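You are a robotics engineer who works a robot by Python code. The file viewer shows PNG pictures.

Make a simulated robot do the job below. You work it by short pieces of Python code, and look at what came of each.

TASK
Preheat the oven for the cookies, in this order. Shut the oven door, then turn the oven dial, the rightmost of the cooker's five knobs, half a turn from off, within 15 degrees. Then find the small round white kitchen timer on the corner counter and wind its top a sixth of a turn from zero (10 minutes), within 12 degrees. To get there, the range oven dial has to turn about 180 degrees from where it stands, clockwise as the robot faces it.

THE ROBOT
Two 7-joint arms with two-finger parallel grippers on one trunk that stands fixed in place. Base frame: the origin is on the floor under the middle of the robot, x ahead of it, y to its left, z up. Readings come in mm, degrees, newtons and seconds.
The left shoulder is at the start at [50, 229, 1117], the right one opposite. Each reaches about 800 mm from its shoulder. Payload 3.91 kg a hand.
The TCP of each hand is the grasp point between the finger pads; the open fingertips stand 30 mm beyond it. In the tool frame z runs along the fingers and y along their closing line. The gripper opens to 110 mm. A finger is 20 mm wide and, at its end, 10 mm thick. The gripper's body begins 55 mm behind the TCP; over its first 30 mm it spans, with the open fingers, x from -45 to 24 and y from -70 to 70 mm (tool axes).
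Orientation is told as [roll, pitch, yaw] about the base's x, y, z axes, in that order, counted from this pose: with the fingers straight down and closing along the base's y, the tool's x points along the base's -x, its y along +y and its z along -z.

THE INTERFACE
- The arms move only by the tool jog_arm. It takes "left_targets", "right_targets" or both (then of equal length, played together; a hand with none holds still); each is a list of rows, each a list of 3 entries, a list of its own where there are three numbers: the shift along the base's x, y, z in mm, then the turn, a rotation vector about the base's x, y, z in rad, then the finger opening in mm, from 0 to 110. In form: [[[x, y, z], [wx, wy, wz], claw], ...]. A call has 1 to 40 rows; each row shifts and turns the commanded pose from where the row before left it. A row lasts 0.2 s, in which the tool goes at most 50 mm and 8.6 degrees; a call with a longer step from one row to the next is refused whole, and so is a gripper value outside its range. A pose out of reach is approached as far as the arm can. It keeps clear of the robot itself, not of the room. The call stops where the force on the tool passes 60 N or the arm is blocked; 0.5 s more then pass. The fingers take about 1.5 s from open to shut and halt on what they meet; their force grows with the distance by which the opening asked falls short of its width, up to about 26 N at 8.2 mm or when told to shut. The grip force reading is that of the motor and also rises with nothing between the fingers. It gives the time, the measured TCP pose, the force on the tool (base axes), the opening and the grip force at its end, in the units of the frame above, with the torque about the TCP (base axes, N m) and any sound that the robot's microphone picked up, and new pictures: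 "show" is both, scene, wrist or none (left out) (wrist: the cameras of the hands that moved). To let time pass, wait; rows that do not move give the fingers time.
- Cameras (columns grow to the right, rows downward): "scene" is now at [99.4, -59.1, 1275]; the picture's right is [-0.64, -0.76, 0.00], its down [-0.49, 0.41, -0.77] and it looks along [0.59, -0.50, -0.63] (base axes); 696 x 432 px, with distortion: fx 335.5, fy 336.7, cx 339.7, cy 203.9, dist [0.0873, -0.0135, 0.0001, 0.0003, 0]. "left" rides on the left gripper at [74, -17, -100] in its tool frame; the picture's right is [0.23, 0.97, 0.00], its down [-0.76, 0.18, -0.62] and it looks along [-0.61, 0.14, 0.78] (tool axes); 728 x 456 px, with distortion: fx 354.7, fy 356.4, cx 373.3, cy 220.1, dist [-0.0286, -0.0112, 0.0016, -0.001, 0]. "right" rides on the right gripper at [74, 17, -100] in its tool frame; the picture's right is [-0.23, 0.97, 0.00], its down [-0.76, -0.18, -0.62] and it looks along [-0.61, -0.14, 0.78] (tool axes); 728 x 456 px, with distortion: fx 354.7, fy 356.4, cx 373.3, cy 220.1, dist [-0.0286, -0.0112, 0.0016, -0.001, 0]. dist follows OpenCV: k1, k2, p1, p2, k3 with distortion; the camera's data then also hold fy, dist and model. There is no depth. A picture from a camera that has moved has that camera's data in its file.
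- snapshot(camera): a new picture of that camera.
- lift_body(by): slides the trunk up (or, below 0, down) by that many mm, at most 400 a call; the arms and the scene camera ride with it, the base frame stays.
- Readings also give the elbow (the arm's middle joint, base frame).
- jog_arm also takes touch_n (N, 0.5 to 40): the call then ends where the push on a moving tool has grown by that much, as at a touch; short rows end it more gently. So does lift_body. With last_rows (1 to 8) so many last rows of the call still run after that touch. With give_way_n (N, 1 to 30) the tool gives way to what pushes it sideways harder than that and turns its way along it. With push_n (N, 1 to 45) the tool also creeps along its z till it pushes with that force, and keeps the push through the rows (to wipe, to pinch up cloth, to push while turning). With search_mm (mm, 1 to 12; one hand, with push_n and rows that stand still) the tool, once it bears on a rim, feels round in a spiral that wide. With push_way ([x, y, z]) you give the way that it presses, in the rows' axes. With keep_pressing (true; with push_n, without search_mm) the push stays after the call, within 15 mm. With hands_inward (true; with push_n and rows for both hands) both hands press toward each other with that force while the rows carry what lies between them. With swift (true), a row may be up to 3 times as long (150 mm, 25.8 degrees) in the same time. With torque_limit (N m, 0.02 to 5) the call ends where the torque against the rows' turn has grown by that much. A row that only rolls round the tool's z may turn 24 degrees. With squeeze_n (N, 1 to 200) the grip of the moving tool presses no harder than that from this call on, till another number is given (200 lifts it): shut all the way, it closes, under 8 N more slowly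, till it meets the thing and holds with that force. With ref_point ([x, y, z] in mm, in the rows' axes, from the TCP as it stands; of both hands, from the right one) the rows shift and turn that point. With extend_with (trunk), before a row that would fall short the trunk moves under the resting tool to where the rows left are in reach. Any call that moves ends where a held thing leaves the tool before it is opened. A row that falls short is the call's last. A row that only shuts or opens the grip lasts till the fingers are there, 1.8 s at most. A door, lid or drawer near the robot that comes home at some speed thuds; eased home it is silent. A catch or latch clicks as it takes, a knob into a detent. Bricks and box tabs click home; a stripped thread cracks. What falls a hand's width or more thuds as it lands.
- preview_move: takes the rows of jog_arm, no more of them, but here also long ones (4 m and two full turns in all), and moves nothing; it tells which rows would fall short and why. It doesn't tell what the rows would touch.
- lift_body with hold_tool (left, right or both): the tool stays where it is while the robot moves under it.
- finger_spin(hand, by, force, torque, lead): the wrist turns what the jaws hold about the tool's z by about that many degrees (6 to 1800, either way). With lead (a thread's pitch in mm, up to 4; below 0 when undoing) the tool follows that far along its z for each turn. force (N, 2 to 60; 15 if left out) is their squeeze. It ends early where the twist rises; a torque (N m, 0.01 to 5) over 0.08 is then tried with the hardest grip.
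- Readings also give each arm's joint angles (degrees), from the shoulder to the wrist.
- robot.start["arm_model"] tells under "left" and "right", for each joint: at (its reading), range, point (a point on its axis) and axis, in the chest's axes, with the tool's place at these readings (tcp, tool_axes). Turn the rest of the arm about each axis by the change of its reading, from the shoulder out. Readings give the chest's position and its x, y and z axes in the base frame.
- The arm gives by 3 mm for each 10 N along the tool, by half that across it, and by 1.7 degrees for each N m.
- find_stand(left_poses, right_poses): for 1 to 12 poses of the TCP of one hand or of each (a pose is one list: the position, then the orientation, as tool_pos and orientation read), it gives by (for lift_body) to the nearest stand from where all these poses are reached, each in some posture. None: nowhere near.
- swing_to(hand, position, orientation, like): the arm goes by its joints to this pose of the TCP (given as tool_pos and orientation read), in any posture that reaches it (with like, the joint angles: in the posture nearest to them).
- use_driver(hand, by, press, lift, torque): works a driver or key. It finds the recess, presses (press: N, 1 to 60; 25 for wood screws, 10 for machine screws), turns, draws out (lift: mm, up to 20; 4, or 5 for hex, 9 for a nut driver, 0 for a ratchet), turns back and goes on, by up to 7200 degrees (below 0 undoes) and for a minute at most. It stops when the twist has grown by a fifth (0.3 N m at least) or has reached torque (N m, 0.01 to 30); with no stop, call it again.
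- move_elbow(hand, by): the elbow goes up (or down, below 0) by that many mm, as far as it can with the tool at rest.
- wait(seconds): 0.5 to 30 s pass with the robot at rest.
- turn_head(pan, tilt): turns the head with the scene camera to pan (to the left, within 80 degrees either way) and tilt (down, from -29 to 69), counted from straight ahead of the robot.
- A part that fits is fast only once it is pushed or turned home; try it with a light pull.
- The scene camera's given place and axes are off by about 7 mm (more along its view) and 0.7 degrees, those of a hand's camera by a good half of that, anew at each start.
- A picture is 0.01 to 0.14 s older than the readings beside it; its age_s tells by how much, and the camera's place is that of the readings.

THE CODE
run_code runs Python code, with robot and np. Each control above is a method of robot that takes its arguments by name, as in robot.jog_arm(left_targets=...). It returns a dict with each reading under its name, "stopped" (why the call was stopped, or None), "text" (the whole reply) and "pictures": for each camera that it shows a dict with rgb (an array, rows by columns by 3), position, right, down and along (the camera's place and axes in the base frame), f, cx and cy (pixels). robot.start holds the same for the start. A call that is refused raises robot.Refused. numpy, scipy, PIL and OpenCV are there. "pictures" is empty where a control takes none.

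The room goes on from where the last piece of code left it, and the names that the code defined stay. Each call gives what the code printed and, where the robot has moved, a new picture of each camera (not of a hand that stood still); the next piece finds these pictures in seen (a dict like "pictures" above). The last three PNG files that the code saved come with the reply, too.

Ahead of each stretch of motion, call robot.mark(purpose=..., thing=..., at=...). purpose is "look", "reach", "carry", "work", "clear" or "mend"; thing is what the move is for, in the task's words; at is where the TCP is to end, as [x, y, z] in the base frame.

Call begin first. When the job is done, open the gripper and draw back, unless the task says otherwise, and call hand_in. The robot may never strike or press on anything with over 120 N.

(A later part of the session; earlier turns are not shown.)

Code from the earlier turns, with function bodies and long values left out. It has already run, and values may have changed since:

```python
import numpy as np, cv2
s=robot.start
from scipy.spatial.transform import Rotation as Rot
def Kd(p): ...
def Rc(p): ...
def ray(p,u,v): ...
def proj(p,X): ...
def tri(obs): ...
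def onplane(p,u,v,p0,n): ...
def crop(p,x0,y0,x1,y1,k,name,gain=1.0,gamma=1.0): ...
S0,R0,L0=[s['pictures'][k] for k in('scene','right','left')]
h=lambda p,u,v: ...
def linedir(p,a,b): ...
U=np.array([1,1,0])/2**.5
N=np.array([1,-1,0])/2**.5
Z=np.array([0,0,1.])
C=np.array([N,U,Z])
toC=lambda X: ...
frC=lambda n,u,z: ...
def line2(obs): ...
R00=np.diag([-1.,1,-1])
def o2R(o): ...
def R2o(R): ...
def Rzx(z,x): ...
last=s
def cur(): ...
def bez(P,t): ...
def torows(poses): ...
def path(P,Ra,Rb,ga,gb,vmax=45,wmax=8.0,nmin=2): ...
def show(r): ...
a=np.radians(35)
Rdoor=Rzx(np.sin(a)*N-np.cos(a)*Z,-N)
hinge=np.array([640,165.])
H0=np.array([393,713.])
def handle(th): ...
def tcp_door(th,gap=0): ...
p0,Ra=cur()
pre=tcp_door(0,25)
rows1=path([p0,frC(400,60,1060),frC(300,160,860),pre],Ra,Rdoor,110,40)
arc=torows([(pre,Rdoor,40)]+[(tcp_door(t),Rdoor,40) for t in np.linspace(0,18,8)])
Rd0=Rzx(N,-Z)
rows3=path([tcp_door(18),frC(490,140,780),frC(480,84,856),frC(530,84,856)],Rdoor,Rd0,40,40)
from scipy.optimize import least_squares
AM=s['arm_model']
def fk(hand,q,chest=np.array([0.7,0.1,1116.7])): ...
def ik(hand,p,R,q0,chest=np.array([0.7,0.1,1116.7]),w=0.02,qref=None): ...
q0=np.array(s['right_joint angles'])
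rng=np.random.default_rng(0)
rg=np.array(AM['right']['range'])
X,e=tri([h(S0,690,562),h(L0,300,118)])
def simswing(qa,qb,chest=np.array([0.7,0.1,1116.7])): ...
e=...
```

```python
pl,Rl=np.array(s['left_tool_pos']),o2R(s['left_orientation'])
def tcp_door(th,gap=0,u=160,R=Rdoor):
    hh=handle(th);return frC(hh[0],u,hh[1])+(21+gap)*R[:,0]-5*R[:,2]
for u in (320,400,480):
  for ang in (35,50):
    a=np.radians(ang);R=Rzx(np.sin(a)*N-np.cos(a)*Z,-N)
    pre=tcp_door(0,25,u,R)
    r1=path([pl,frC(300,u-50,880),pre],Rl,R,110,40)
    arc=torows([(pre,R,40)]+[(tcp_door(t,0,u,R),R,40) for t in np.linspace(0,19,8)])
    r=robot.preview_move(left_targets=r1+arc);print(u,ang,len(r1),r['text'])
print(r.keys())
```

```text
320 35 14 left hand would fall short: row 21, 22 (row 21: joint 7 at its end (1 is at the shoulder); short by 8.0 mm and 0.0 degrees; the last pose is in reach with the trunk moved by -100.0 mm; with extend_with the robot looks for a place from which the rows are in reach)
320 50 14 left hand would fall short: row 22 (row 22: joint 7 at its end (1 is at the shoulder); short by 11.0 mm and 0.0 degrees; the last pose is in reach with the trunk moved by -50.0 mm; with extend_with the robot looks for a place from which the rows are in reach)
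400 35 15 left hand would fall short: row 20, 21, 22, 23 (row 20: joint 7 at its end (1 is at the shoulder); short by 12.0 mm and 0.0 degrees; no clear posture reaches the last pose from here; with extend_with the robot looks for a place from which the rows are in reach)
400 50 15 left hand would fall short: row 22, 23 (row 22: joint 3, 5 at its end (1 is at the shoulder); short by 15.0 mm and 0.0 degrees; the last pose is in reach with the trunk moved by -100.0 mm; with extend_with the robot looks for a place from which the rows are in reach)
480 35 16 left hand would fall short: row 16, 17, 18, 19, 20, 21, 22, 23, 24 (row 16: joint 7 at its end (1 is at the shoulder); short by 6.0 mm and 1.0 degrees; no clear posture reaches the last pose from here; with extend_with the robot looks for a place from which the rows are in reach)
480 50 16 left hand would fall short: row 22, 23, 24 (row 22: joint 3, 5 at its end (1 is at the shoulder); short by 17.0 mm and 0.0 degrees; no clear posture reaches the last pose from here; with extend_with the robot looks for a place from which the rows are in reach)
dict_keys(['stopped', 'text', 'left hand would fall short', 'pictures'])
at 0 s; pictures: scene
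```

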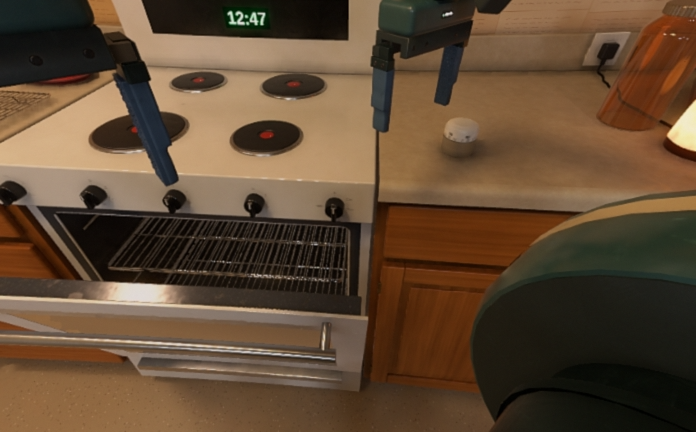

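```python
from scipy.optimize import minimize
CH=np.array([0.7,0.1,1116.7])
def spheres(q,g=40,chest=CH):
    p,R,pts=fk('right',q,chest)
    loc=[([0,g/2+5,20],14),([0,-g/2-5,20],14),([-10,45,-80],42),([-10,-45,-80],42),([74,17,-105],35),([0,0,-135],55)]
    out=[(p+R@np.array(a,float),r) for a,r in loc]
    out+=[(pts[5],55),((pts[5]+pts[3])/2,55),(pts[3],60)]
    return out
def seg(p,a,b):
    a=np.array(a,float);b=np.array(b,float);t=np.clip((p-a)@(b-a)/((b-a)@(b-a)),0,1);return np.linalg.norm(p-a-t*(b-a))
def clear(q,g=40,door=True,chest=CH):
    d={'cook':1e9,'door':1e9,'left':1e9,'trunk':1e9}
    for X,r in spheres(q,g,chest):
        c=C@X
        d['cook']=min(d['cook'],np.hypot(max(595-c[0],0),max(c[2]-915,0))-r)
        if door:
            dd=min(seg(c[[0,2]],(650,165),(453,760))-20,np.linalg.norm(c[[0,2]]-H0)-11)
            d['door']=min(d['door'],np.hypot(max(dd,0),max(-c[1],0))-r)
        dz=chest[2]-CH[2]
        d['left']=min(d['left'],seg(c,(276,218,1180+dz),(276,218,1340+dz))-85-r)
        d['trunk']=min(d['trunk'],np.hypot(X[0],X[1])-170-r)
    return d
a=np.radians(45);Rdoor=Rzx(np.sin(a)*N-np.cos(a)*Z,-N)
UD=150
pre=tcp_door(0,25,UD,Rdoor)
qpre,e=ik('right',pre,Rdoor,[0,15,-40,107,-25,-90,85]);print(qpre.round(0),e)
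ts=np.linspace(0,1,17)
def jp(x,t): return bez([q0,q0+(qpre-q0)/3+x[:7],q0+(qpre-q0)*2/3+x[7:],qpre],t)
def res(x):
    out=[];prev=None
    for t in ts:
        q=jp(x,t);d=clear(q,110-70*t);p,R,_=fk('right',q)
        out+=[3*max(0,90-d['cook']),3*max(0,min(70,15+400*(1-t))-d['door']),3*max(0,50-d['left']),3*max(0,40-d['trunk'])]
        out+=list(10*np.maximum(0,np.maximum(rg[:,0]+8-q,q-rg[:,1]+8)))
        if prev is not None:
            out+=list((p-prev[0]))+list(300*Rot.from_matrix(R@prev[1].T).as_rotvec())+list(1.5*(q-prev[2]))
        prev=(p,R,q)
    return np.array(out)
sol=least_squares(res,np.zeros(14),max_nfev=25);xs=sol.x
for t in ts:
    q=jp(xs,t);p,R,pts=fk('right',q);print('%.2f'%t,q.round(0),toC(p).round(0),(C@R[:,2]).round(2),{k:round(v) for k,v in clear(q,110-70*t).items()})
```

```text
[ -0.  11. -47. 104. -38. -96.  89.] 0.002127199371160473
0.00 [  -5.  118.   17.  104.  -60.   94. -159.] [ 549.  -30. 1106.] [ 0. -0. -1.] {'cook': 157, 'door': 296, 'left': 197, 'trunk': 276}
0.06 [ -10.  111.   23.  104.  -48.   97. -138.] [ 507.  -17. 1090.] [-0.3   0.11 -0.95] {'cook': 145, 'door': 280, 'left': 188, 'trunk': 266}
0.12 [ -12.  103.   24.  105.  -40.   95. -120.] [ 478.   -4. 1078.] [-0.51  0.26 -0.82] {'cook': 164, 'door': 254, 'left': 170, 'trunk': 262}
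0.19 [ -13.   95.   23.  108.  -34.   88. -103.] [ 457.   17. 1064.] [-0.62  0.43 -0.66] {'cook': 161, 'door': 242, 'left': 160, 'trunk': 247}
0.25 [-12.  88.  18. 112. -31.  76. -88.] [ 444.   48. 1052.] [-0.64  0.61 -0.47] {'cook': 145, 'door': 243, 'left': 155, 'trunk': 218}
0.31 [-10.  80.  12. 116. -29.  61. -74.] [ 438.   84. 1040.] [-0.57  0.77 -0.27] {'cook': 114, 'door': 230, 'left': 136, 'trunk': 209}
0.38 [ -7.  73.   4. 121. -30.  43. -61.] [ 436.  123. 1032.] [-0.42  0.9  -0.08] {'cook': 92, 'door': 200, 'left': 101, 'trunk': 217}
0.44 [ -4.  66.  -5. 126. -31.  23. -49.] [ 436.  158. 1024.] [-0.21  0.97  0.07] {'cook': 89, 'door': 167, 'left': 85, 'trunk': 205}
0.50 [ -0.  59. -15. 130. -34.   2. -37.] [ 438.  185. 1018.] [0.03 0.99 0.16] {'cook': 106, 'door': 142, 'left': 87, 'trunk': 201}
0.56 [  3.  52. -25. 133. -36. -19. -25.] [ 437.  201. 1009.] [0.27 0.95 0.19] {'cook': 103, 'door': 129, 'left': 82, 'trunk': 162}
0.62 [  6.  45. -34. 135. -39. -39. -12.] [434. 207. 993.] [0.48 0.86 0.14] {'cook': 117, 'door': 128, 'left': 79, 'trunk': 120}
0.69 [  9.  39. -42. 136. -42. -57.   1.] [428. 206. 969.] [0.65 0.76 0.04] {'cook': 152, 'door': 111, 'left': 87, 'trunk': 85}
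0.75 [ 10.  33. -48. 135. -44. -73.  15.] [417. 200. 936.] [ 0.77  0.63 -0.1 ] {'cook': 139, 'door': 101, 'left': 106, 'trunk': 57}
0.81 [ 10.  27. -52. 131. -45. -86.  31.] [403. 193. 895.] [ 0.83  0.5  -0.26] {'cook': 144, 'door': 90, 'left': 127, 'trunk': 39}
0.88 [  9.  21. -54. 125. -45. -95.  48.] [388. 186. 843.] [ 0.84  0.35 -0.41] {'cook': 162, 'door': 57, 'left': 141, 'trunk': 32}
0.94 [  5.  16. -53. 116. -42. -98.  67.] [374. 176. 776.] [ 0.81  0.18 -0.56] {'cook': 183, 'door': 22, 'left': 173, 'trunk': 23}
1.00 [ -0.  11. -47. 104. -38. -96.  89.] [357. 150. 684.] [ 0.71  0.   -0.71] {'cook': 210, 'door': 23, 'left': 232, 'trunk': 6}
at 0 s; pictures: none, as the robot has not moved
```

```python
def resample(poses,vmax=45,wmax=8.2):
    c=[0]
    for a,b in zip(poses,poses[1:]):
        c.append(c[-1]+max(np.linalg.norm(b[0]-a[0])/vmax,np.degrees(Rot.from_matrix(b[1]@a[1].T).magnitude())/wmax))
    n=int(np.ceil(c[-1]));idx=[int(np.argmin(abs(np.array(c)-v))) for v in np.linspace(0,c[-1],n+1)]
    return [poses[i] for i in idx]
def orth(R): return Rot.from_matrix(R).as_matrix()
poses=[(lambda f:(f[0],orth(f[1]),110-70*t))(fk('right',jp(xs,t))) for t in np.linspace(0,1,1200)]
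ps=resample(poses);ps[0]=(*cur(),110)
rows1=torows(ps);print(len(rows1))
print(robot.preview_move(right_targets=rows1)['text'])
ps2=resample(poses,100,16);ps2[0]=(*cur(),110)
tail=[(tcp_door(9,0,UD,Rdoor),Rdoor,40),(tcp_door(19,0,UD,Rdoor),Rdoor,40),(frC(520,84,856),Rd0,40),(frC(585,84,856),Rd0,40)]+[(frC(585,84,856),Rot.from_rotvec(N*np.radians(t)).as_matrix()@Rd0,40) for t in(60,120,185)]
print(len(ps2)-1,robot.preview_move(right_targets=torows(ps2+tail))['text'])
```

```text
45
Traceback (most recent call last):
  File "code10", line 12, in <module>
    print(robot.preview_move(right_targets=rows1)['text'])
          ~~~~~~~~~~~~~~~~~~^^^^^^^^^^^^^^^^^^^^^
Refused: the rows must be a list of 1 to 40 entries
at 0 s; pictures: none, as the robot has not moved
```

```python
a=np.radians(45);Rdoor=Rzx(np.sin(a)*N-np.cos(a)*Z,N);Rd0=Rzx(N,Z)
UD=140
def tcp_door(th,gap=0,u=None):
    hh=handle(th);return frC(hh[0],UD if u is None else u,hh[1])-(21+gap)*Rdoor[:,0]-5*Rdoor[:,2]
pre=tcp_door(0,20)-8*N
qpre,e=ik('right',pre,Rdoor,[3,18,-50,107,-25,-100,-88]);print(qpre.round(0),e)
sol=least_squares(res,np.zeros(14),max_nfev=25);xs=sol.x
for t in ts:
    q=jp(xs,t);p,R,pts=fk('right',q);print('%.2f'%t,q.round(0),toC(p).round(0),(C@R[:,2]).round(2),{k:round(v) for k,v in clear(q,110-70*t).items()})
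poses=[(lambda f:(f[0],orth(f[1]),110-70*t))(fk('right',jp(xs,t))) for t in np.linspace(0,1,1200)]
ps=resample(poses);ps[0]=(*cur(),110)
rows1=torows(ps);print(len(rows1))
print(robot.preview_move(right_targets=rows1)['text'])
tail=[(tcp_door(9),Rdoor,40),(tcp_door(19),Rdoor,40),(frC(520,84,856),Rd0,40),(frC(585,84,856),Rd0,40)]+[(frC(585,84,856),Rot.from_rotvec(N*np.radians(t)).as_matrix()@Rd0,40) for t in(90,185)]
print(robot.preview_move(right_targets=torows(ps+tail))['text'])
```

```text
[   4.   17.  -54.  106.  -32. -101.  -86.] 0.001071276530409317
0.00 [  -5.  118.   17.  104.  -60.   94. -159.] [ 549.  -30. 1106.] [ 0. -0. -1.] {'cook': 157, 'door': 296, 'left': 197, 'trunk': 276}
0.06 [  -4.  122.   11.  105.  -47.   87. -151.] [ 521.   -9. 1094.] [-0.15  0.09 -0.98] {'cook': 143, 'door': 291, 'left': 180, 'trunk': 264}
0.12 [  -2.  123.    5.  108.  -37.   77. -145.] [ 503.   14. 1079.] [-0.26  0.25 -0.93] {'cook': 134, 'door': 257, 'left': 173, 'trunk': 253}
0.19 [   1.  121.   -3.  111.  -30.   64. -140.] [ 496.   37. 1061.] [-0.29  0.45 -0.85] {'cook': 127, 'door': 228, 'left': 167, 'trunk': 250}
0.25 [   4.  117.  -10.  115.  -25.   49. -138.] [ 498.   60. 1043.] [-0.25  0.65 -0.72] {'cook': 119, 'door': 204, 'left': 166, 'trunk': 250}
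0.31 [   8.  111.  -18.  120.  -22.   33. -136.] [ 504.   83. 1024.] [-0.15  0.81 -0.57] {'cook': 102, 'door': 185, 'left': 159, 'trunk': 250}
0.38 [  12.  103.  -26.  125.  -21.   16. -135.] [ 508.  105. 1006.] [-0.01  0.91 -0.41] {'cook': 87, 'door': 169, 'left': 151, 'trunk': 246}
0.44 [  15.   94.  -34.  129.  -21.   -2. -135.] [506. 126. 990.] [ 0.15  0.95 -0.28] {'cook': 88, 'door': 150, 'left': 139, 'trunk': 238}
0.50 [  19.   84.  -41.  133.  -22.  -20. -134.] [497. 146. 976.] [ 0.3   0.93 -0.18] {'cook': 93, 'door': 128, 'left': 122, 'trunk': 215}
0.56 [  21.   74.  -47.  136.  -24.  -38. -134.] [482. 164. 965.] [ 0.44  0.89 -0.13] {'cook': 93, 'door': 118, 'left': 104, 'trunk': 173}
0.62 [  23.   64.  -53.  138.  -26.  -54. -132.] [463. 177. 954.] [ 0.56  0.82 -0.12] {'cook': 96, 'door': 119, 'left': 88, 'trunk': 131}
0.69 [  24.   53.  -57.  138.  -28.  -69. -129.] [442. 186. 939.] [ 0.66  0.73 -0.16] {'cook': 106, 'door': 126, 'left': 77, 'trunk': 95}
0.75 [  24.   43.  -60.  137.  -31.  -82. -125.] [422. 191. 918.] [ 0.73  0.64 -0.24] {'cook': 122, 'door': 114, 'left': 77, 'trunk': 66}
0.81 [  22.   34.  -61.  133.  -32.  -92. -119.] [402. 193. 887.] [ 0.78  0.53 -0.34] {'cook': 144, 'door': 93, 'left': 89, 'trunk': 46}
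0.88 [  18.   27.  -61.  127.  -34.  -99. -111.] [384. 191. 842.] [ 0.79  0.39 -0.47] {'cook': 167, 'door': 50, 'left': 120, 'trunk': 36}
0.94 [  12.   21.  -59.  118.  -34. -102. -100.] [369. 178. 778.] [ 0.77  0.22 -0.59] {'cook': 189, 'door': 28, 'left': 165, 'trunk': 36}
1.00 [   4.   17.  -54.  106.  -32. -101.  -86.] [352. 140. 688.] [ 0.71  0.   -0.71] {'cook': 214, 'door': 23, 'left': 231, 'trunk': 20}
29
right hand would fall short: row 19, 20, 21, 22, 23, 24, 25, 26, 27, 28, 29 (row 19: the arm would meet the robot's body; short by 10.0 mm and 5.0 degrees; another posture of the arm reaches the last pose; with extend_with the robot looks for a place from which the rows are in reach)
right hand would fall short: row 19, 20, 21, 22, 23, 24, 25, 26, 27, 28, 29, 30, 31, 32, 33, 34, 35 (row 19: the arm would meet the robot's body; short by 10.0 mm and 5.0 degrees; another posture of the arm reaches the last pose; with extend_with the robot looks for a place from which the rows are in reach)
at 0 s; pictures: scene
```

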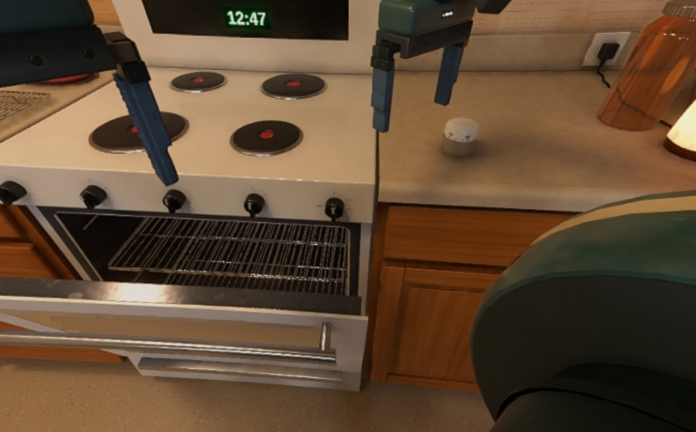

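```python
def track(q,poses,chest=CH,verbose=True):
    out=[]
    for i,(p,R,g) in enumerate(poses):
        q,e=ik('right',p,R,q,chest,w=0.05);out.append(q)
        if verbose: print(i,q.round(0),round(e,1),toC(p).round(0),fk('right',q,chest)[2][3].round(0))
    return out
_=track(q0,ps)
for qt in ([24,53,-57,130,-28,-69,-129],[35,50,-55,130,-28,-80,-110]):
    qt=np.array(qt,float);simswing(q0,qt)
    print([{k:round(v) for k,v in clear(q0+(qt-q0)*t,110).items()} for t in (.3,.5,.7,.85,1)])
```

```text
0 [  -5.  118.   17.  104.  -60.   94. -159.] 0.0 [ 549.  -30. 1106.] [  82. -499. 1266.]
1 [  -6.  118.   18.  105.  -54.   92. -153.] 0.0 [ 532.  -18. 1100.] [  85. -499. 1266.]
2 [  -6.  117.   17.  106.  -50.   90. -146.] 0.0 [ 518.   -7. 1093.] [  86. -502. 1261.]
3 [  -6.  115.   17.  107.  -47.   87. -141.] 0.0 [ 508.    5. 1085.] [  85. -507. 1250.]
4 [  -5.  112.   15.  108.  -45.   82. -135.] 0.0 [ 501.   17. 1076.] [  82. -514. 1236.]
5 [  -4.  108.   13.  110.  -45.   78. -130.] 0.0 [ 498.   29. 1067.] [  77. -522. 1217.]
6 [  -2.  104.   11.  112.  -46.   73. -125.] 0.0 [ 496.   40. 1058.] [  72. -529. 1193.]
7 [   3.   97.    7.  114.  -50.   69. -119.] 0.0 [ 497.   52. 1049.] [  68. -536. 1158.]
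8 [  14.  100.  -10.  116.  -46.   57. -120.] 0.1 [ 499.   63. 1041.] [  58. -535. 1169.]
9 [  18.  101.  -19.  118.  -42.   46. -121.] 0.0 [ 502.   74. 1032.] [  51. -534. 1175.]
10 [  20.  102.  -26.  121.  -39.   36. -122.] 0.0 [ 504.   85. 1022.] [  48. -534. 1175.]
11 [  21.  101.  -31.  123.  -36.   25. -122.] 0.0 [ 507.   96. 1013.] [  49. -535. 1169.]
12 [  21.   99.  -35.  125.  -35.   14. -123.] 0.0 [ 508.  108. 1004.] [  52. -537. 1158.]
13 [  18.   96.  -35.  128.  -35.    4. -121.] 0.0 [508. 120. 995.] [  59. -538. 1144.]
14 [  11.   92.  -31.  130.  -24.   -7. -132.] 0.2 [504. 132. 986.] [  67. -539. 1121.]
15 [  13.   85.  -34.  132.  -20.  -18. -137.] 0.0 [499. 144. 978.] [  75. -537. 1085.]
16 [  13.   78.  -36.  135.  -19.  -28. -139.] 0.0 [490. 155. 970.] [  84. -529. 1045.]
17 [  13.   69.  -38.  136.  -21.  -39. -140.] 0.0 [479. 166. 963.] [  93. -515. 1003.]
18 [  13.   61.  -40.  137.  -23.  -49. -140.] 0.0 [467. 175. 956.] [ 101. -494.  962.]
19 [  12.   53.  -41.  138.  -25.  -58. -141.] 0.0 [453. 182. 947.] [ 107. -467.  925.]
20 [  11.   45.  -43.  138.  -29.  -66. -140.] 0.0 [439. 187. 937.] [ 109. -437.  893.]
21 [  10.   37.  -44.  137.  -32.  -72. -138.] 0.0 [426. 190. 923.] [ 109. -405.  868.]
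22 [   8.   31.  -46.  135.  -35.  -78. -136.] 0.0 [414. 192. 907.] [ 105. -375.  848.]
23 [   7.   25.  -46.  133.  -38.  -83. -132.] 0.0 [402. 193. 887.] [  98. -347.  833.]
24 [   5.   20.  -47.  130.  -41.  -86. -128.] 0.0 [392. 193. 863.] [  89. -322.  823.]
25 [   3.   16.  -46.  126.  -43.  -89. -123.] 0.0 [382. 190. 836.] [  78. -300.  816.]
26 [   0.   12.  -46.  122.  -44.  -91. -117.] 0.0 [374. 185. 804.] [  66. -282.  811.]
27 [  -2.   10.  -44.  117.  -45.  -92. -111.] 0.0 [367. 175. 768.] [  52. -268.  809.]
28 [  -5.    8.  -42.  111.  -45.  -92. -104.] 0.0 [360. 160. 727.] [  38. -257.  808.]
29 [ -8.   6. -40. 106. -45. -91. -98.] 0.0 [352. 140. 688.] [  25. -250.  808.]
  0.0 tcp [ 549.  -30. 1106.] z [ 0. -0. -1.] x [-0.7 -0.7  0. ] wr [ 549.  -29. 1296.] el [  82. -499. 1267.] dev 0
  0.1 tcp [ 553.    5. 1065.] z [-0.06  0.29 -0.96] x [-0.8 -0.6 -0.1] wr [ 563.  -50. 1247.] el [  74. -515. 1234.] dev 16
  0.2 tcp [ 553.   42. 1038.] z [-0.08  0.55 -0.83] x [-0.9 -0.5 -0.2] wr [ 569.  -62. 1196.] el [  69. -528. 1199.] dev 25
  0.3 tcp [ 552.   79. 1021.] z [-0.07  0.76 -0.65] x [-0.9 -0.3 -0.2] wr [ 566.  -65. 1144.] el [  67. -536. 1163.] dev 36
  0.4 tcp [ 553.  111. 1012.] z [-0.01  0.9  -0.44] x [-1.  -0.1 -0.1] wr [ 554.  -60. 1095.] el [  69. -539. 1126.] dev 50
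  0.5 tcp [ 554.  136. 1005.] z [ 0.1   0.97 -0.24] x [-1.   0.1  0. ] wr [ 535.  -48. 1051.] el [  74. -537. 1090.] dev 62
  0.6 tcp [554. 154. 994.] z [ 0.24  0.97 -0.09] x [-0.9  0.3  0.2] wr [ 507.  -29. 1012.] el [  83. -532. 1055.] dev 69
  0.7 tcp [550. 168. 978.] z [ 0.4   0.92 -0.02] x [-0.8  0.4  0.5] wr [474.  -7. 982.] el [  94. -521. 1021.] dev 68
  0.8 tcp [538. 176. 956.] z [ 0.55  0.84 -0.02] x [-0.6  0.4  0.6] wr [434.  17. 960.] el [ 108. -507.  990.] dev 56
  0.9 tcp [516. 181. 929.] z [ 0.66  0.75 -0.09] x [-0.4  0.5  0.8] wr [391.  40. 947.] el [ 124. -488.  963.] dev 34
  1.0 tcp [484. 182. 901.] z [ 0.73  0.65 -0.21] x [-0.2  0.5  0.8] wr [345.  59. 941.] el [ 142. -466.  938.] dev 0
[{'cook': 41, 'door': 202, 'left': 199, 'trunk': 280}, {'cook': 36, 'door': 173, 'left': 170, 'trunk': 268}, {'cook': 49, 'door': 121, 'left': 144, 'trunk': 249}, {'cook': 57, 'door': 87, 'left': 130, 'trunk': 189}, {'cook': 45, 'door': 73, 'left': 118, 'trunk': 125}]
  0.0 tcp [ 549.  -30. 1106.] z [ 0. -0. -1.] x [-0.7 -0.7  0. ] wr [ 549.  -29. 1296.] el [  82. -499. 1267.] dev 0
  0.1 tcp [ 555.    9. 1073.] z [-0.04  0.32 -0.95] x [-0.8 -0.6 -0.2] wr [ 562.  -52. 1253.] el [  72. -516. 1233.] dev 16
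  0.2 tcp [ 558.   51. 1057.] z [-0.05  0.61 -0.79] x [-0.9 -0.4 -0.2] wr [ 567.  -65. 1207.] el [  66. -529. 1197.] dev 20
  0.3 tcp [ 562.   90. 1054.] z [-0.02  0.82 -0.57] x [-1.  -0.2 -0.2] wr [ 564.  -66. 1162.] el [  65. -536. 1159.] dev 28
  0.4 tcp [ 567.  122. 1058.] z [ 0.06  0.95 -0.32] x [-1.   0.  -0.1] wr [ 555.  -58. 1118.] el [  70. -539. 1122.] dev 45
  0.5 tcp [ 573.  145. 1064.] z [ 0.18  0.98 -0.08] x [-1.   0.2  0.1] wr [ 538.  -41. 1080.] el [  79. -537. 1085.] dev 61
  0.6 tcp [ 578.  161. 1065.] z [0.34 0.94 0.09] x [-0.9  0.3  0.4] wr [ 513.  -17. 1048.] el [  93. -529. 1050.] dev 72
  0.7 tcp [ 578.  171. 1057.] z [0.5  0.85 0.18] x [-0.7  0.3  0.6] wr [ 483.   10. 1024.] el [ 111. -517. 1018.] dev 72
  0.8 tcp [ 571.  179. 1040.] z [0.66 0.74 0.17] x [-0.5  0.3  0.8] wr [ 446.   39. 1008.] el [ 132. -501.  991.] dev 60
  0.9 tcp [ 552.  185. 1017.] z [0.77 0.63 0.09] x [-0.3  0.2  0.9] wr [ 405.   66. 1000.] el [ 156. -480.  968.] dev 36
  1.0 tcp [522. 188. 992.] z [ 0.85  0.52 -0.04] x [-0.   0.1  1. ] wr [360.  89. 998.] el [ 182. -456.  950.] dev 0
[{'cook': 67, 'door': 232, 'left': 191, 'trunk': 282}, {'cook': 73, 'door': 224, 'left': 155, 'trunk': 283}, {'cook': 72, 'door': 190, 'left': 132, 'trunk': 258}, {'cook': 86, 'door': 169, 'left': 117, 'trunk': 205}, {'cook': 74, 'door': 151, 'left': 95, 'trunk': 146}]
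at 0 s; pictures: none, as the robot has not moved
```

```python
from scipy.interpolate import CubicSpline, PchipInterpolator
def jposes(qs,tk,ga,gb,chest=CH):
    sp=CubicSpline(tk,np.array(qs,float),bc_type='natural')
    return sp,[(lambda f:(f[0],orth(f[1]),ga+(gb-ga)*min(1,2*t)))(fk('right',sp(t),chest)) for t in np.linspace(0,1,500)]
cands={}
for i,qm in enumerate(([28,75,-40,122,-35,-25,-130],[35,70,-55,126,-20,-35,-130],[20,70,-30,124,-45,-25,-130],[30,60,-45,126,-40,-40,-125])):
    qv,e=ik('right',frC(385,150,850),Rzx(N*.75+.2*U-.6*Z,Z),[25,35,-70,126,-30,-105,-95])
    sp,po=jposes([q0,qm,qv,qpre],[0,.45,.85,1],110,40)
    cl=[clear(sp(t),110-70*min(1,2*t)) for t in np.linspace(0,1,30)]
    p_=resample(po);p_[0]=(*cur(),110);cands[i]=(sp,p_)
    print(i,qv.round(0),round(e,1),len(p_)-1,{k:round(min(c[k] for c in cl)) for k in cl[0]},'j4max',sp(np.linspace(0,1,50))[:,3].max().round())
    print(robot.preview_move(right_targets=torows(p_+tail)[:40])['text'])
```

```text
0 [  14.   23.  -52.  132.  -29. -112. -110.] 0.0 32 {'cook': 56, 'door': -7, 'left': 73, 'trunk': 20} j4max 138.0
right hand would fall short: row 20, 21, 22, 23, 24, 25, 26, 27, 28, 29, 30, 31, 32, 33, 34, 35, 36, 37, 38 (row 20: the arm would meet the robot's body; short by 9.0 mm and 4.0 degrees; another posture of the arm reaches the last pose; with extend_with the robot looks for a place from which the rows are in reach)
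1 [  14.   23.  -52.  132.  -29. -112. -110.] 0.0 31 {'cook': 47, 'door': -9, 'left': 63, 'trunk': 20} j4max 140.0
right hand would fall short: row 20, 21, 22, 23, 24, 25, 26, 27, 28, 29, 30, 31, 32, 33, 34, 35, 36, 37 (row 20: the arm would meet the robot's body; short by 20.0 mm and 7.0 degrees; another posture of the arm reaches the last pose; with extend_with the robot looks for a place from which the rows are in reach)
2 [  14.   23.  -52.  132.  -29. -112. -110.] 0.0 33 {'cook': 69, 'door': -7, 'left': 74, 'trunk': 20} j4max 139.0
every row is in reach
3 [  14.   23.  -52.  132.  -29. -112. -110.] 0.0 33 {'cook': 58, 'door': -9, 'left': 50, 'trunk': 20} j4max 140.0
right hand would fall short: row 21, 22, 23, 24, 25, 26, 27, 28, 29, 30, 31, 32, 33, 34, 35, 36, 37, 38, 39 (row 21: the arm would meet the robot's body; short by 14.0 mm and 8.0 degrees; another posture of the arm reaches the last pose; with extend_with the robot looks for a place from which the rows are in reach)
at 0 s; pictures: scene
```

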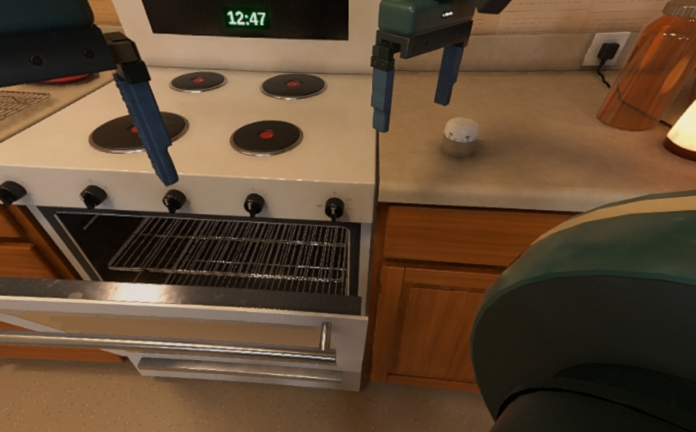

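```python
spref=cands[2][0]
def res2(x):
    return np.r_[res(x),np.concatenate([WW*(jp(x,t)-spref(t))[[0,2,4]] for t in (.2,.35,.5)])]
out={}
for WW in (2,6):
    xs=least_squares(res2,xs,max_nfev=20).x
    po=[(lambda f:(f[0],orth(f[1]),110-70*min(1,1.5*t)))(fk('right',jp(xs,t))) for t in np.linspace(0,1,1000)]
    p_=resample(po);p_[0]=(*cur(),110);out[WW]=(xs.copy(),p_)
    print(WW,len(p_)-1,robot.preview_move(right_targets=torows(p_+tail)[:40])['text'])
    for t in ts:
        q=jp(xs,t);p,R,pts=fk('right',q);print('%.2f'%t,q.round(0),toC(p).round(0),(C@R[:,2]).round(2),{k:round(v) for k,v in clear(q,110-70*min(1,1.5*t)).items()})
```

```text
2 29 right hand would fall short: row 19, 20, 21, 22, 23, 24, 25, 26, 27, 28, 29, 30, 31, 32, 33, 34, 35 (row 19: the arm would meet the robot's body; short by 10.0 mm and 5.0 degrees; another posture of the arm reaches the last pose; with extend_with the robot looks for a place from which the rows are in reach)
0.00 [  -5.  118.   17.  104.  -60.   94. -159.] [ 549.  -30. 1106.] [ 0. -0. -1.] {'cook': 157, 'door': 296, 'left': 197, 'trunk': 276}
0.06 [  -4.  120.   12.  106.  -51.   86. -149.] [ 528.   -9. 1085.] [-0.11  0.1  -0.99] {'cook': 133, 'door': 282, 'left': 185, 'trunk': 267}
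0.12 [  -2.  119.    6.  109.  -45.   75. -142.] [ 514.   13. 1062.] [-0.19  0.26 -0.95] {'cook': 115, 'door': 245, 'left': 181, 'trunk': 257}
0.19 [   1.  116.   -2.  113.  -39.   62. -137.] [ 505.   37. 1040.] [-0.23  0.45 -0.86] {'cook': 105, 'door': 210, 'left': 176, 'trunk': 251}
0.25 [   4.  112.  -10.  117.  -36.   47. -133.] [ 501.   63. 1020.] [-0.2   0.65 -0.73] {'cook': 103, 'door': 185, 'left': 165, 'trunk': 246}
0.31 [   8.  106.  -19.  122.  -33.   30. -131.] [ 500.   90. 1006.] [-0.13  0.82 -0.56] {'cook': 89, 'door': 170, 'left': 156, 'trunk': 241}
0.38 [  13.   98.  -28.  126.  -32.   12. -130.] [498. 116. 996.] [-0.    0.92 -0.38] {'cook': 85, 'door': 163, 'left': 144, 'trunk': 234}
0.44 [  17.   90.  -36.  130.  -32.   -6. -129.] [494. 139. 989.] [ 0.15  0.96 -0.22] {'cook': 95, 'door': 142, 'left': 129, 'trunk': 225}
0.50 [  21.   81.  -44.  134.  -32.  -24. -128.] [486. 158. 983.] [ 0.3   0.95 -0.1 ] {'cook': 102, 'door': 128, 'left': 112, 'trunk': 203}
0.56 [  24.   72.  -51.  136.  -32.  -41. -128.] [473. 172. 974.] [ 0.45  0.89 -0.04] {'cook': 107, 'door': 123, 'left': 95, 'trunk': 162}
0.62 [  26.   62.  -58.  137.  -33.  -57. -126.] [457. 182. 962.] [ 0.58  0.82 -0.05] {'cook': 105, 'door': 124, 'left': 82, 'trunk': 123}
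0.69 [  27.   53.  -62.  137.  -34.  -71. -124.] [438. 188. 944.] [ 0.68  0.73 -0.1 ] {'cook': 102, 'door': 129, 'left': 75, 'trunk': 89}
0.75 [  27.   44.  -65.  136.  -35.  -84. -120.] [419. 192. 920.] [ 0.75  0.64 -0.18] {'cook': 115, 'door': 119, 'left': 77, 'trunk': 61}
0.81 [  24.   35.  -66.  132.  -35.  -93. -115.] [400. 194. 886.] [ 0.8   0.53 -0.3 ] {'cook': 139, 'door': 92, 'left': 92, 'trunk': 41}
0.88 [  20.   28.  -65.  126.  -35. -100. -108.] [383. 192. 841.] [ 0.81  0.39 -0.43] {'cook': 170, 'door': 51, 'left': 122, 'trunk': 32}
0.94 [  13.   21.  -61.  118.  -34. -103.  -98.] [369. 179. 777.] [ 0.79  0.22 -0.57] {'cook': 190, 'door': 27, 'left': 171, 'trunk': 33}
1.00 [   4.   17.  -54.  106.  -32. -101.  -86.] [352. 140. 688.] [ 0.71  0.   -0.71] {'cook': 214, 'door': 23, 'left': 231, 'trunk': 20}
6 30 right hand would fall short: row 19, 20, 21, 22, 23, 24, 25, 26, 27, 28, 29, 30, 31, 32, 33, 34, 35, 36 (row 19: the arm would meet the robot's body; short by 7.0 mm and 4.0 degrees; another posture of the arm reaches the last pose; with extend_with the robot looks for a place from which the rows are in reach)
0.00 [  -5.  118.   17.  104.  -60.   94. -159.] [ 549.  -30. 1106.] [ 0. -0. -1.] {'cook': 157, 'door': 296, 'left': 197, 'trunk': 276}
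0.06 [  -2.  118.   12.  106.  -55.   85. -148.] [ 541.  -10. 1092.] [-0.04  0.13 -0.99] {'cook': 138, 'door': 291, 'left': 192, 'trunk': 271}
0.12 [   1.  117.    6.  109.  -51.   73. -140.] [ 535.   13. 1073.] [-0.07  0.31 -0.95] {'cook': 116, 'door': 263, 'left': 190, 'trunk': 263}
0.19 [   5.  113.   -1.  113.  -48.   60. -135.] [ 529.   40. 1054.] [-0.09  0.5  -0.86] {'cook': 98, 'door': 231, 'left': 181, 'trunk': 258}
0.25 [   8.  108.   -9.  117.  -46.   45. -131.] [ 522.   70. 1037.] [-0.09  0.69 -0.72] {'cook': 90, 'door': 207, 'left': 167, 'trunk': 251}
0.31 [  12.  102.  -17.  122.  -45.   29. -129.] [ 513.  102. 1027.] [-0.05  0.85 -0.53] {'cook': 94, 'door': 193, 'left': 151, 'trunk': 242}
0.38 [  15.   94.  -25.  126.  -44.   12. -128.] [ 502.  132. 1023.] [ 0.02  0.95 -0.31] {'cook': 88, 'door': 187, 'left': 132, 'trunk': 229}
0.44 [  18.   86.  -33.  130.  -43.   -5. -128.] [ 491.  156. 1024.] [ 0.12  0.99 -0.1 ] {'cook': 98, 'door': 165, 'left': 112, 'trunk': 215}
0.50 [  21.   78.  -40.  133.  -43.  -22. -128.] [ 480.  173. 1023.] [0.26 0.96 0.05] {'cook': 118, 'door': 153, 'left': 92, 'trunk': 201}
0.56 [  23.   69.  -47.  136.  -43.  -39. -128.] [ 468.  184. 1016.] [0.41 0.9  0.13] {'cook': 118, 'door': 146, 'left': 76, 'trunk': 165}
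0.62 [  24.   60.  -53.  137.  -43.  -54. -128.] [ 456.  189. 1001.] [0.56 0.82 0.13] {'cook': 106, 'door': 143, 'left': 66, 'trunk': 127}
0.69 [  24.   51.  -57.  137.  -43.  -68. -126.] [443. 193. 975.] [0.68 0.73 0.05] {'cook': 109, 'door': 140, 'left': 63, 'trunk': 93}
0.75 [  23.   42.  -60.  135.  -42.  -80. -123.] [427. 194. 940.] [ 0.77  0.63 -0.08] {'cook': 127, 'door': 133, 'left': 70, 'trunk': 65}
0.81 [  20.   34.  -62.  131.  -41.  -90. -117.] [409. 194. 895.] [ 0.82  0.52 -0.23] {'cook': 142, 'door': 99, 'left': 90, 'trunk': 45}
0.88 [  16.   27.  -62.  125.  -39.  -97. -110.] [390. 189. 841.] [ 0.83  0.39 -0.4 ] {'cook': 163, 'door': 48, 'left': 125, 'trunk': 35}
0.94 [  11.   21.  -59.  117.  -36. -101.  -99.] [372. 175. 773.] [ 0.79  0.22 -0.57] {'cook': 187, 'door': 24, 'left': 176, 'trunk': 33}
1.00 [   4.   17.  -54.  106.  -32. -101.  -86.] [352. 140. 688.] [ 0.71  0.   -0.71] {'cook': 214, 'door': 23, 'left': 231, 'trunk': 20}
at 0 s; pictures: scene
```

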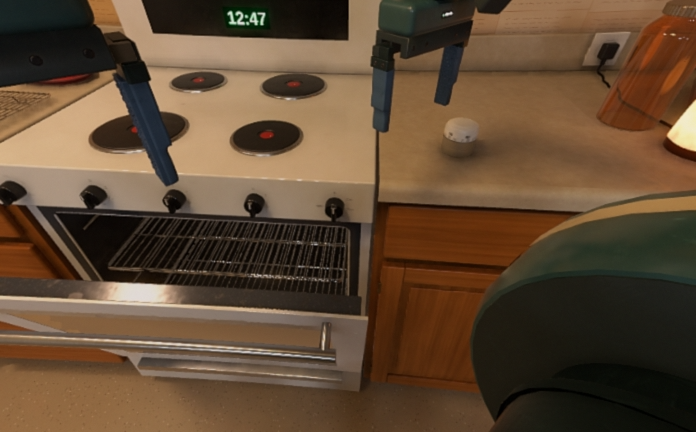

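```python
def res3(qt):
    out=[]
    for t in np.linspace(0.1,1,10):
        d=clear(q0+(qt-q0)*t,110)
        out+=[3*max(0,95-d['cook']),3*max(0,90-d['door']),3*max(0,70-d['left']),3*max(0,50-d['trunk'])]
    p,R,_=fk('right',qt)
    out+=[30*max(0,qt[3]-133),30*max(0,-102-qt[5]),2*max(0,985-p[2])]
    out+=list(0.25*(p-frC(380,150,900)))+list(50*Rot.from_matrix(R@Rdoor.T).as_rotvec())+list(0.3*(qt-qpre))
    return np.array(out)
qt=least_squares(res3,np.array([25,45,-45,132,-40,-90,-115.]),max_nfev=40).x
print(qt.round(1));simswing(q0,qt)
print([{k:round(v) for k,v in clear(q0+(qt-q0)*t,110).items()} for t in (.3,.5,.7,.85,1)])
pt,Rt,_=fk('right',qt);Rt=orth(Rt)
w=Rot.from_matrix(Rdoor@Rt.T).as_rotvec()
pp=[(bez([pt,frC(335,160,860),pre],t),Rot.from_rotvec(w*t).as_matrix()@Rt,110-70*t) for t in np.linspace(0,1,11)]
qq=track(qt,pp+tail)
print([{k:round(v) for k,v in clear(q,g[2]).items()} for q,g in zip(qq,pp)])
```

```text
[  31.7   44.7  -42.7  133.   -27.5 -100.1 -116.5]
  0.0 tcp [ 549.  -30. 1106.] z [ 0. -0. -1.] x [-0.7 -0.7  0. ] wr [ 549.  -29. 1296.] el [  82. -499. 1267.] dev 0
  0.1 tcp [ 555.   19. 1078.] z [-0.02  0.37 -0.93] x [-0.8 -0.6 -0.2] wr [ 559.  -51. 1255.] el [  72. -517. 1231.] dev 8
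  0.2 tcp [ 559.   67. 1072.] z [-0.02  0.68 -0.73] x [-0.9 -0.4 -0.3] wr [ 563.  -62. 1212.] el [  67. -530. 1192.] dev 21
  0.3 tcp [ 565.  106. 1083.] z [ 0.03  0.89 -0.45] x [-0.9 -0.1 -0.3] wr [ 559.  -63. 1169.] el [  67. -537. 1152.] dev 50
  0.4 tcp [ 574.  132. 1102.] z [ 0.14  0.98 -0.15] x [-1.   0.1 -0.2] wr [ 548.  -54. 1130.] el [  72. -539. 1112.] dev 80
  0.5 tcp [ 587.  144. 1118.] z [0.3  0.95 0.12] x [-1.   0.3  0.1] wr [ 531.  -36. 1095.] el [  81. -535. 1072.] dev 103
  0.6 tcp [ 599.  144. 1122.] z [0.48 0.83 0.29] x [-0.8  0.4  0.4] wr [ 507.  -13. 1068.] el [  96. -525. 1035.] dev 112
  0.7 tcp [ 605.  139. 1112.] z [0.67 0.66 0.33] x [-0.7  0.3  0.7] wr [ 477.   14. 1049.] el [ 114. -510. 1002.] dev 106
  0.8 tcp [ 601.  134. 1088.] z [0.84 0.48 0.26] x [-0.4  0.3  0.9] wr [ 442.   42. 1038.] el [ 135. -491.  972.] dev 84
  0.9 tcp [ 581.  130. 1054.] z [0.94 0.33 0.1 ] x [-0.2  0.2  1. ] wr [ 402.   68. 1035.] el [ 159. -466.  948.] dev 48
  1.0 tcp [ 544.  127. 1019.] z [ 0.97  0.2  -0.11] x [0.1 0.1 1. ] wr [ 359.   89. 1039.] el [ 184. -437.  929.] dev 0
[{'cook': 95, 'door': 261, 'left': 180, 'trunk': 281}, {'cook': 108, 'door': 263, 'left': 146, 'trunk': 285}, {'cook': 101, 'door': 215, 'left': 136, 'trunk': 252}, {'cook': 99, 'door': 181, 'left': 122, 'trunk': 201}, {'cook': 93, 'door': 160, 'left': 69, 'trunk': 145}]
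0 [  32.   45.  -43.  133.  -27. -100. -117.] 0.0 [ 544.  127. 1019.] [ 184. -437.  929.]
1 [  29.   39.  -48.  134.  -33. -107. -116.] 0.0 [505. 133. 987.] [ 186. -411.  905.]
2 [  27.   33.  -53.  134.  -38. -112. -115.] 0.0 [470. 138. 955.] [ 182. -386.  884.]
3 [  20.   26.  -52.  132.  -45. -112. -116.] 0.0 [439. 142. 922.] [ 159. -352.  853.]
4 [  15.   22.  -53.  129.  -48. -112. -114.] 0.0 [413. 145. 890.] [ 137. -328.  835.]
5 [  11.   19.  -55.  126.  -49. -112. -110.] 0.0 [392. 147. 857.] [ 121. -314.  826.]
6 [   8.   17.  -55.  123.  -48. -111. -105.] 0.0 [375. 148. 823.] [ 105. -303.  820.]
7 [   5.   15.  -55.  119.  -46. -109. -101.] 0.0 [362. 147. 790.] [  91. -296.  816.]
8 [   3.   15.  -54.  115.  -44. -106.  -96.] 0.0 [355. 146. 756.] [  79. -291.  814.]
9 [   1.   14.  -52.  111.  -40. -103.  -93.] 0.0 [351. 144. 722.] [  70. -289.  812.]
10 [ -0.  14. -50. 106. -36. -99. -89.] 0.0 [352. 140. 688.] [  63. -288.  812.]
11 [   8.   21.  -38.  109.  -23.  -96. -100.] 0.0 [463. 140. 734.] [ 107. -330.  828.]
12 [  16.   26.  -30.  100.  -13.  -88. -106.] 0.0 [566. 140. 752.] [ 147. -356.  850.]
13 [  7.  36. -46. 115. -60. -96. -92.] 0.0 [520.  84. 856.] [  97. -401.  863.]
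14 [ 11.  40. -41. 109. -53. -88. -89.] 0.0 [585.  84. 856.] [ 113. -417.  877.]
15 [  3.  30. -27. 109. -61. -78.  -6.] 0.1 [585.  84. 856.] [  81. -374.  844.]
16 [ -2.  18. -16. 109. -68. -66.  83.] 0.1 [585.  84. 856.] [  57. -319.  820.]
[{'cook': 93, 'door': 160, 'left': 69, 'trunk': 145}, {'cook': 79, 'door': 144, 'left': 65, 'trunk': 111}, {'cook': 90, 'door': 124, 'left': 71, 'trunk': 82}, {'cook': 115, 'door': 116, 'left': 85, 'trunk': 60}, {'cook': 143, 'door': 90, 'left': 98, 'trunk': 43}, {'cook': 167, 'door': 63, 'left': 117, 'trunk': 31}, {'cook': 185, 'door': 45, 'left': 141, 'trunk': 24}, {'cook': 200, 'door': 40, 'left': 166, 'trunk': 14}, {'cook': 209, 'door': 12, 'left': 187, 'trunk': 8}, {'cook': 214, 'door': 1, 'left': 209, 'trunk': 6}, {'cook': 214, 'door': 23, 'left': 231, 'trunk': 8}]
at 0 s; pictures: none, as the robot has not moved
```

```python
robot.mark(purpose='reach',thing='oven door',at=pt.round(0).tolist())
last=robot.swing_to(hand='right',position=pt.tolist(),orientation=R2o(Rt).tolist(),like=qt.tolist())
show(last)
print(Rot.from_matrix(cur()[1]@Rt.T).as_rotvec(degrees=True))
```

```text
stopped None
C [ 544.7  129.2 1020.5] F(C) [-0.2  0.2  0. ]
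clock: 5.1
right_tool_pos: [476.5, -293.8, 1020.5]
right_orientation: [32.7, 82.7, 179.6]
right_contact_force: [0.0, 0.3, 0.0]
right_ft_torque: [0.04, 0.02, -0.01]
right_gripper_width: 109.8
right_grip_force: 0.0
right_joint angles: [84.3, 56.3, -101.3, 133.0, -3.3, -109.9, -81.5]
right_elbow: [238.9, -475.5, 1092.1]
chest position: [0.6, 0.1, 1116.6]
[-0.17251387  0.15545303 -0.08029548]
at 5 s; pictures: scene, right
```

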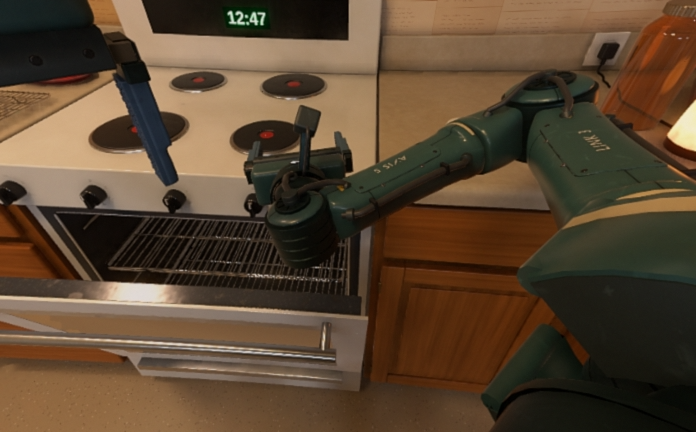

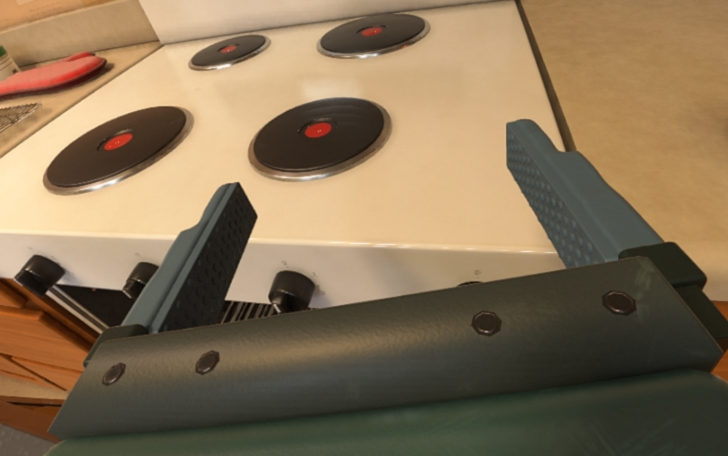

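```python
R1=seen['right'];S1=seen['scene']
p,R=cur();qn=np.array(last['right_joint angles'])
for UD,ang in((140,45),(170,45),(170,50)):
    a=np.radians(ang);Rdoor=Rzx(np.sin(a)*N-np.cos(a)*Z,N)
    pre=tcp_door(0)-40*N
    rows=path([p,frC(440,UD,920),frC(325,UD,820),pre],R,Rdoor,110,40,vmax=48)
    pp=[(p,R,110)]
    for r in rows: pp.append((pp[-1][0]+r[0],Rot.from_rotvec(r[1]).as_matrix()@pp[-1][1],r[2]))
    tail=[(tcp_door(t),Rdoor,40) for t in (0,6,12,19)]+[(frC(520,84,856),Rd0,40),(frC(585,84,856),Rd0,40)]+[(frC(585,84,856),Rot.from_rotvec(N*np.radians(t)).as_matrix()@Rd0,40) for t in(90,185)]
    print(UD,ang,toC(pre),len(rows),robot.preview_move(right_targets=torows(pp+tail))['text'])
    qq=track(qn,pp,verbose=False);print([round(clear(q,g[2])['door']) for q,g in zip(qq,pp)],qq[-1].round())
```

```text
140 45 [334.6 140.  701.7] 11 every row is in reach
[194, 181, 154, 127, 118, 86, 60, 50, 37, 21, 19, 26] [  -2.   12.  -50.  109.  -39. -101.  -91.]
170 45 [334.6 170.  701.7] 11 every row is in reach
[194, 181, 152, 113, 104, 86, 60, 50, 37, 21, 19, 26] [   2.    8.  -50.  104.  -39. -101.  -92.]
170 50 [335.7 170.  700.1] 11 every row is in reach
[194, 180, 152, 115, 104, 87, 60, 50, 37, 19, 17, 24] [   3.    8.  -54.  101.  -43. -102.  -89.]
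at 5 s; pictures: scene
```

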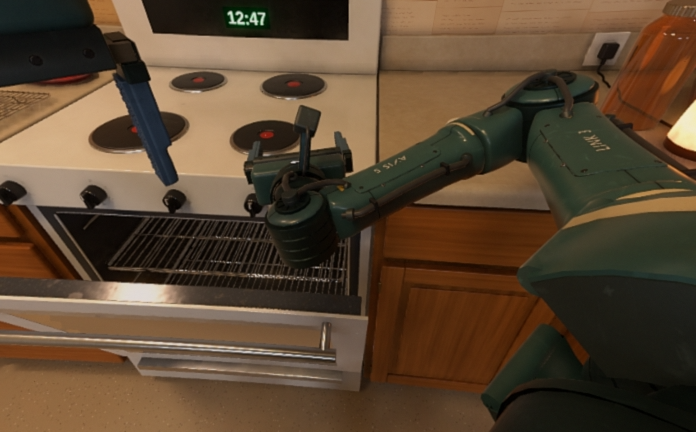

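```python
UD=160;a=np.radians(45);Rdoor=Rzx(np.sin(a)*N-np.cos(a)*Z,N)
pre=tcp_door(0)-40*N
rows=path([p,frC(440,UD,920),frC(320,UD,820),pre],R,Rdoor,110,36,vmax=42)
print(robot.preview_move(right_targets=rows)['text'])
robot.mark(purpose='reach',thing='oven door',at=pre.round(0).tolist())
last=robot.jog_arm(right_targets=rows);show(last)
```

```text
every row is in reach
stopped None
C [333.7 160.4 698.5] F(C) [-0.5  0.9 -0.8]
clock: 8.4
right_tool_pos: [349.4, -122.5, 698.5]
right_orientation: [-0.4, 45.2, 134.5]
right_contact_force: [0.3, 1.0, -0.8]
right_ft_torque: [0.01, -0.01, -0.02]
right_gripper_width: 36.0
right_grip_force: 0.0
right_joint angles: [1.7, 9.9, -51.9, 105.1, -38.2, -101.6, -89.8]
right_elbow: [72.4, -265.0, 810.1]
right joints allow a turn about the tool's z of: [0.0, -160.0]
chest position: [0.7, 0.1, 1116.9]
at 8 s; pictures: scene, right
```

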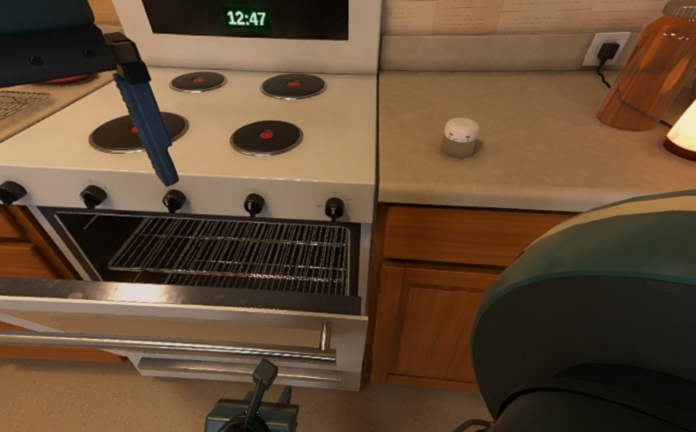

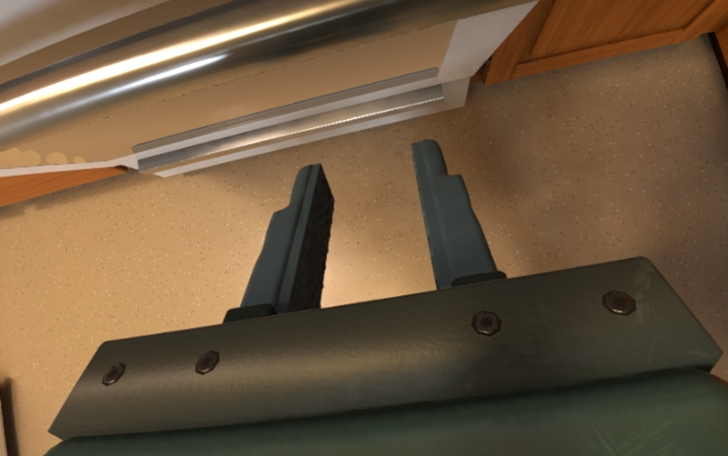

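```python
R2=seen['right'];S2=seen['scene']
im=R2['rgb'].copy()
for u in range(60,400,10):
    for dd in(-11,0,11):
        x,y=proj(R2,frC(H0[0]+dd*.8,u,H0[1]+dd*.6))[0];cv2.circle(im,(int(x),int(y)),1,(255,0,0),-1)
crop(dict(rgb=im),0,0,560,260,2,'a.png',1.3)
crop(S2,430,105,490,170,14,'b.png',1.3)
```

```text
at 8 s; pictures: a.png, b.png
```

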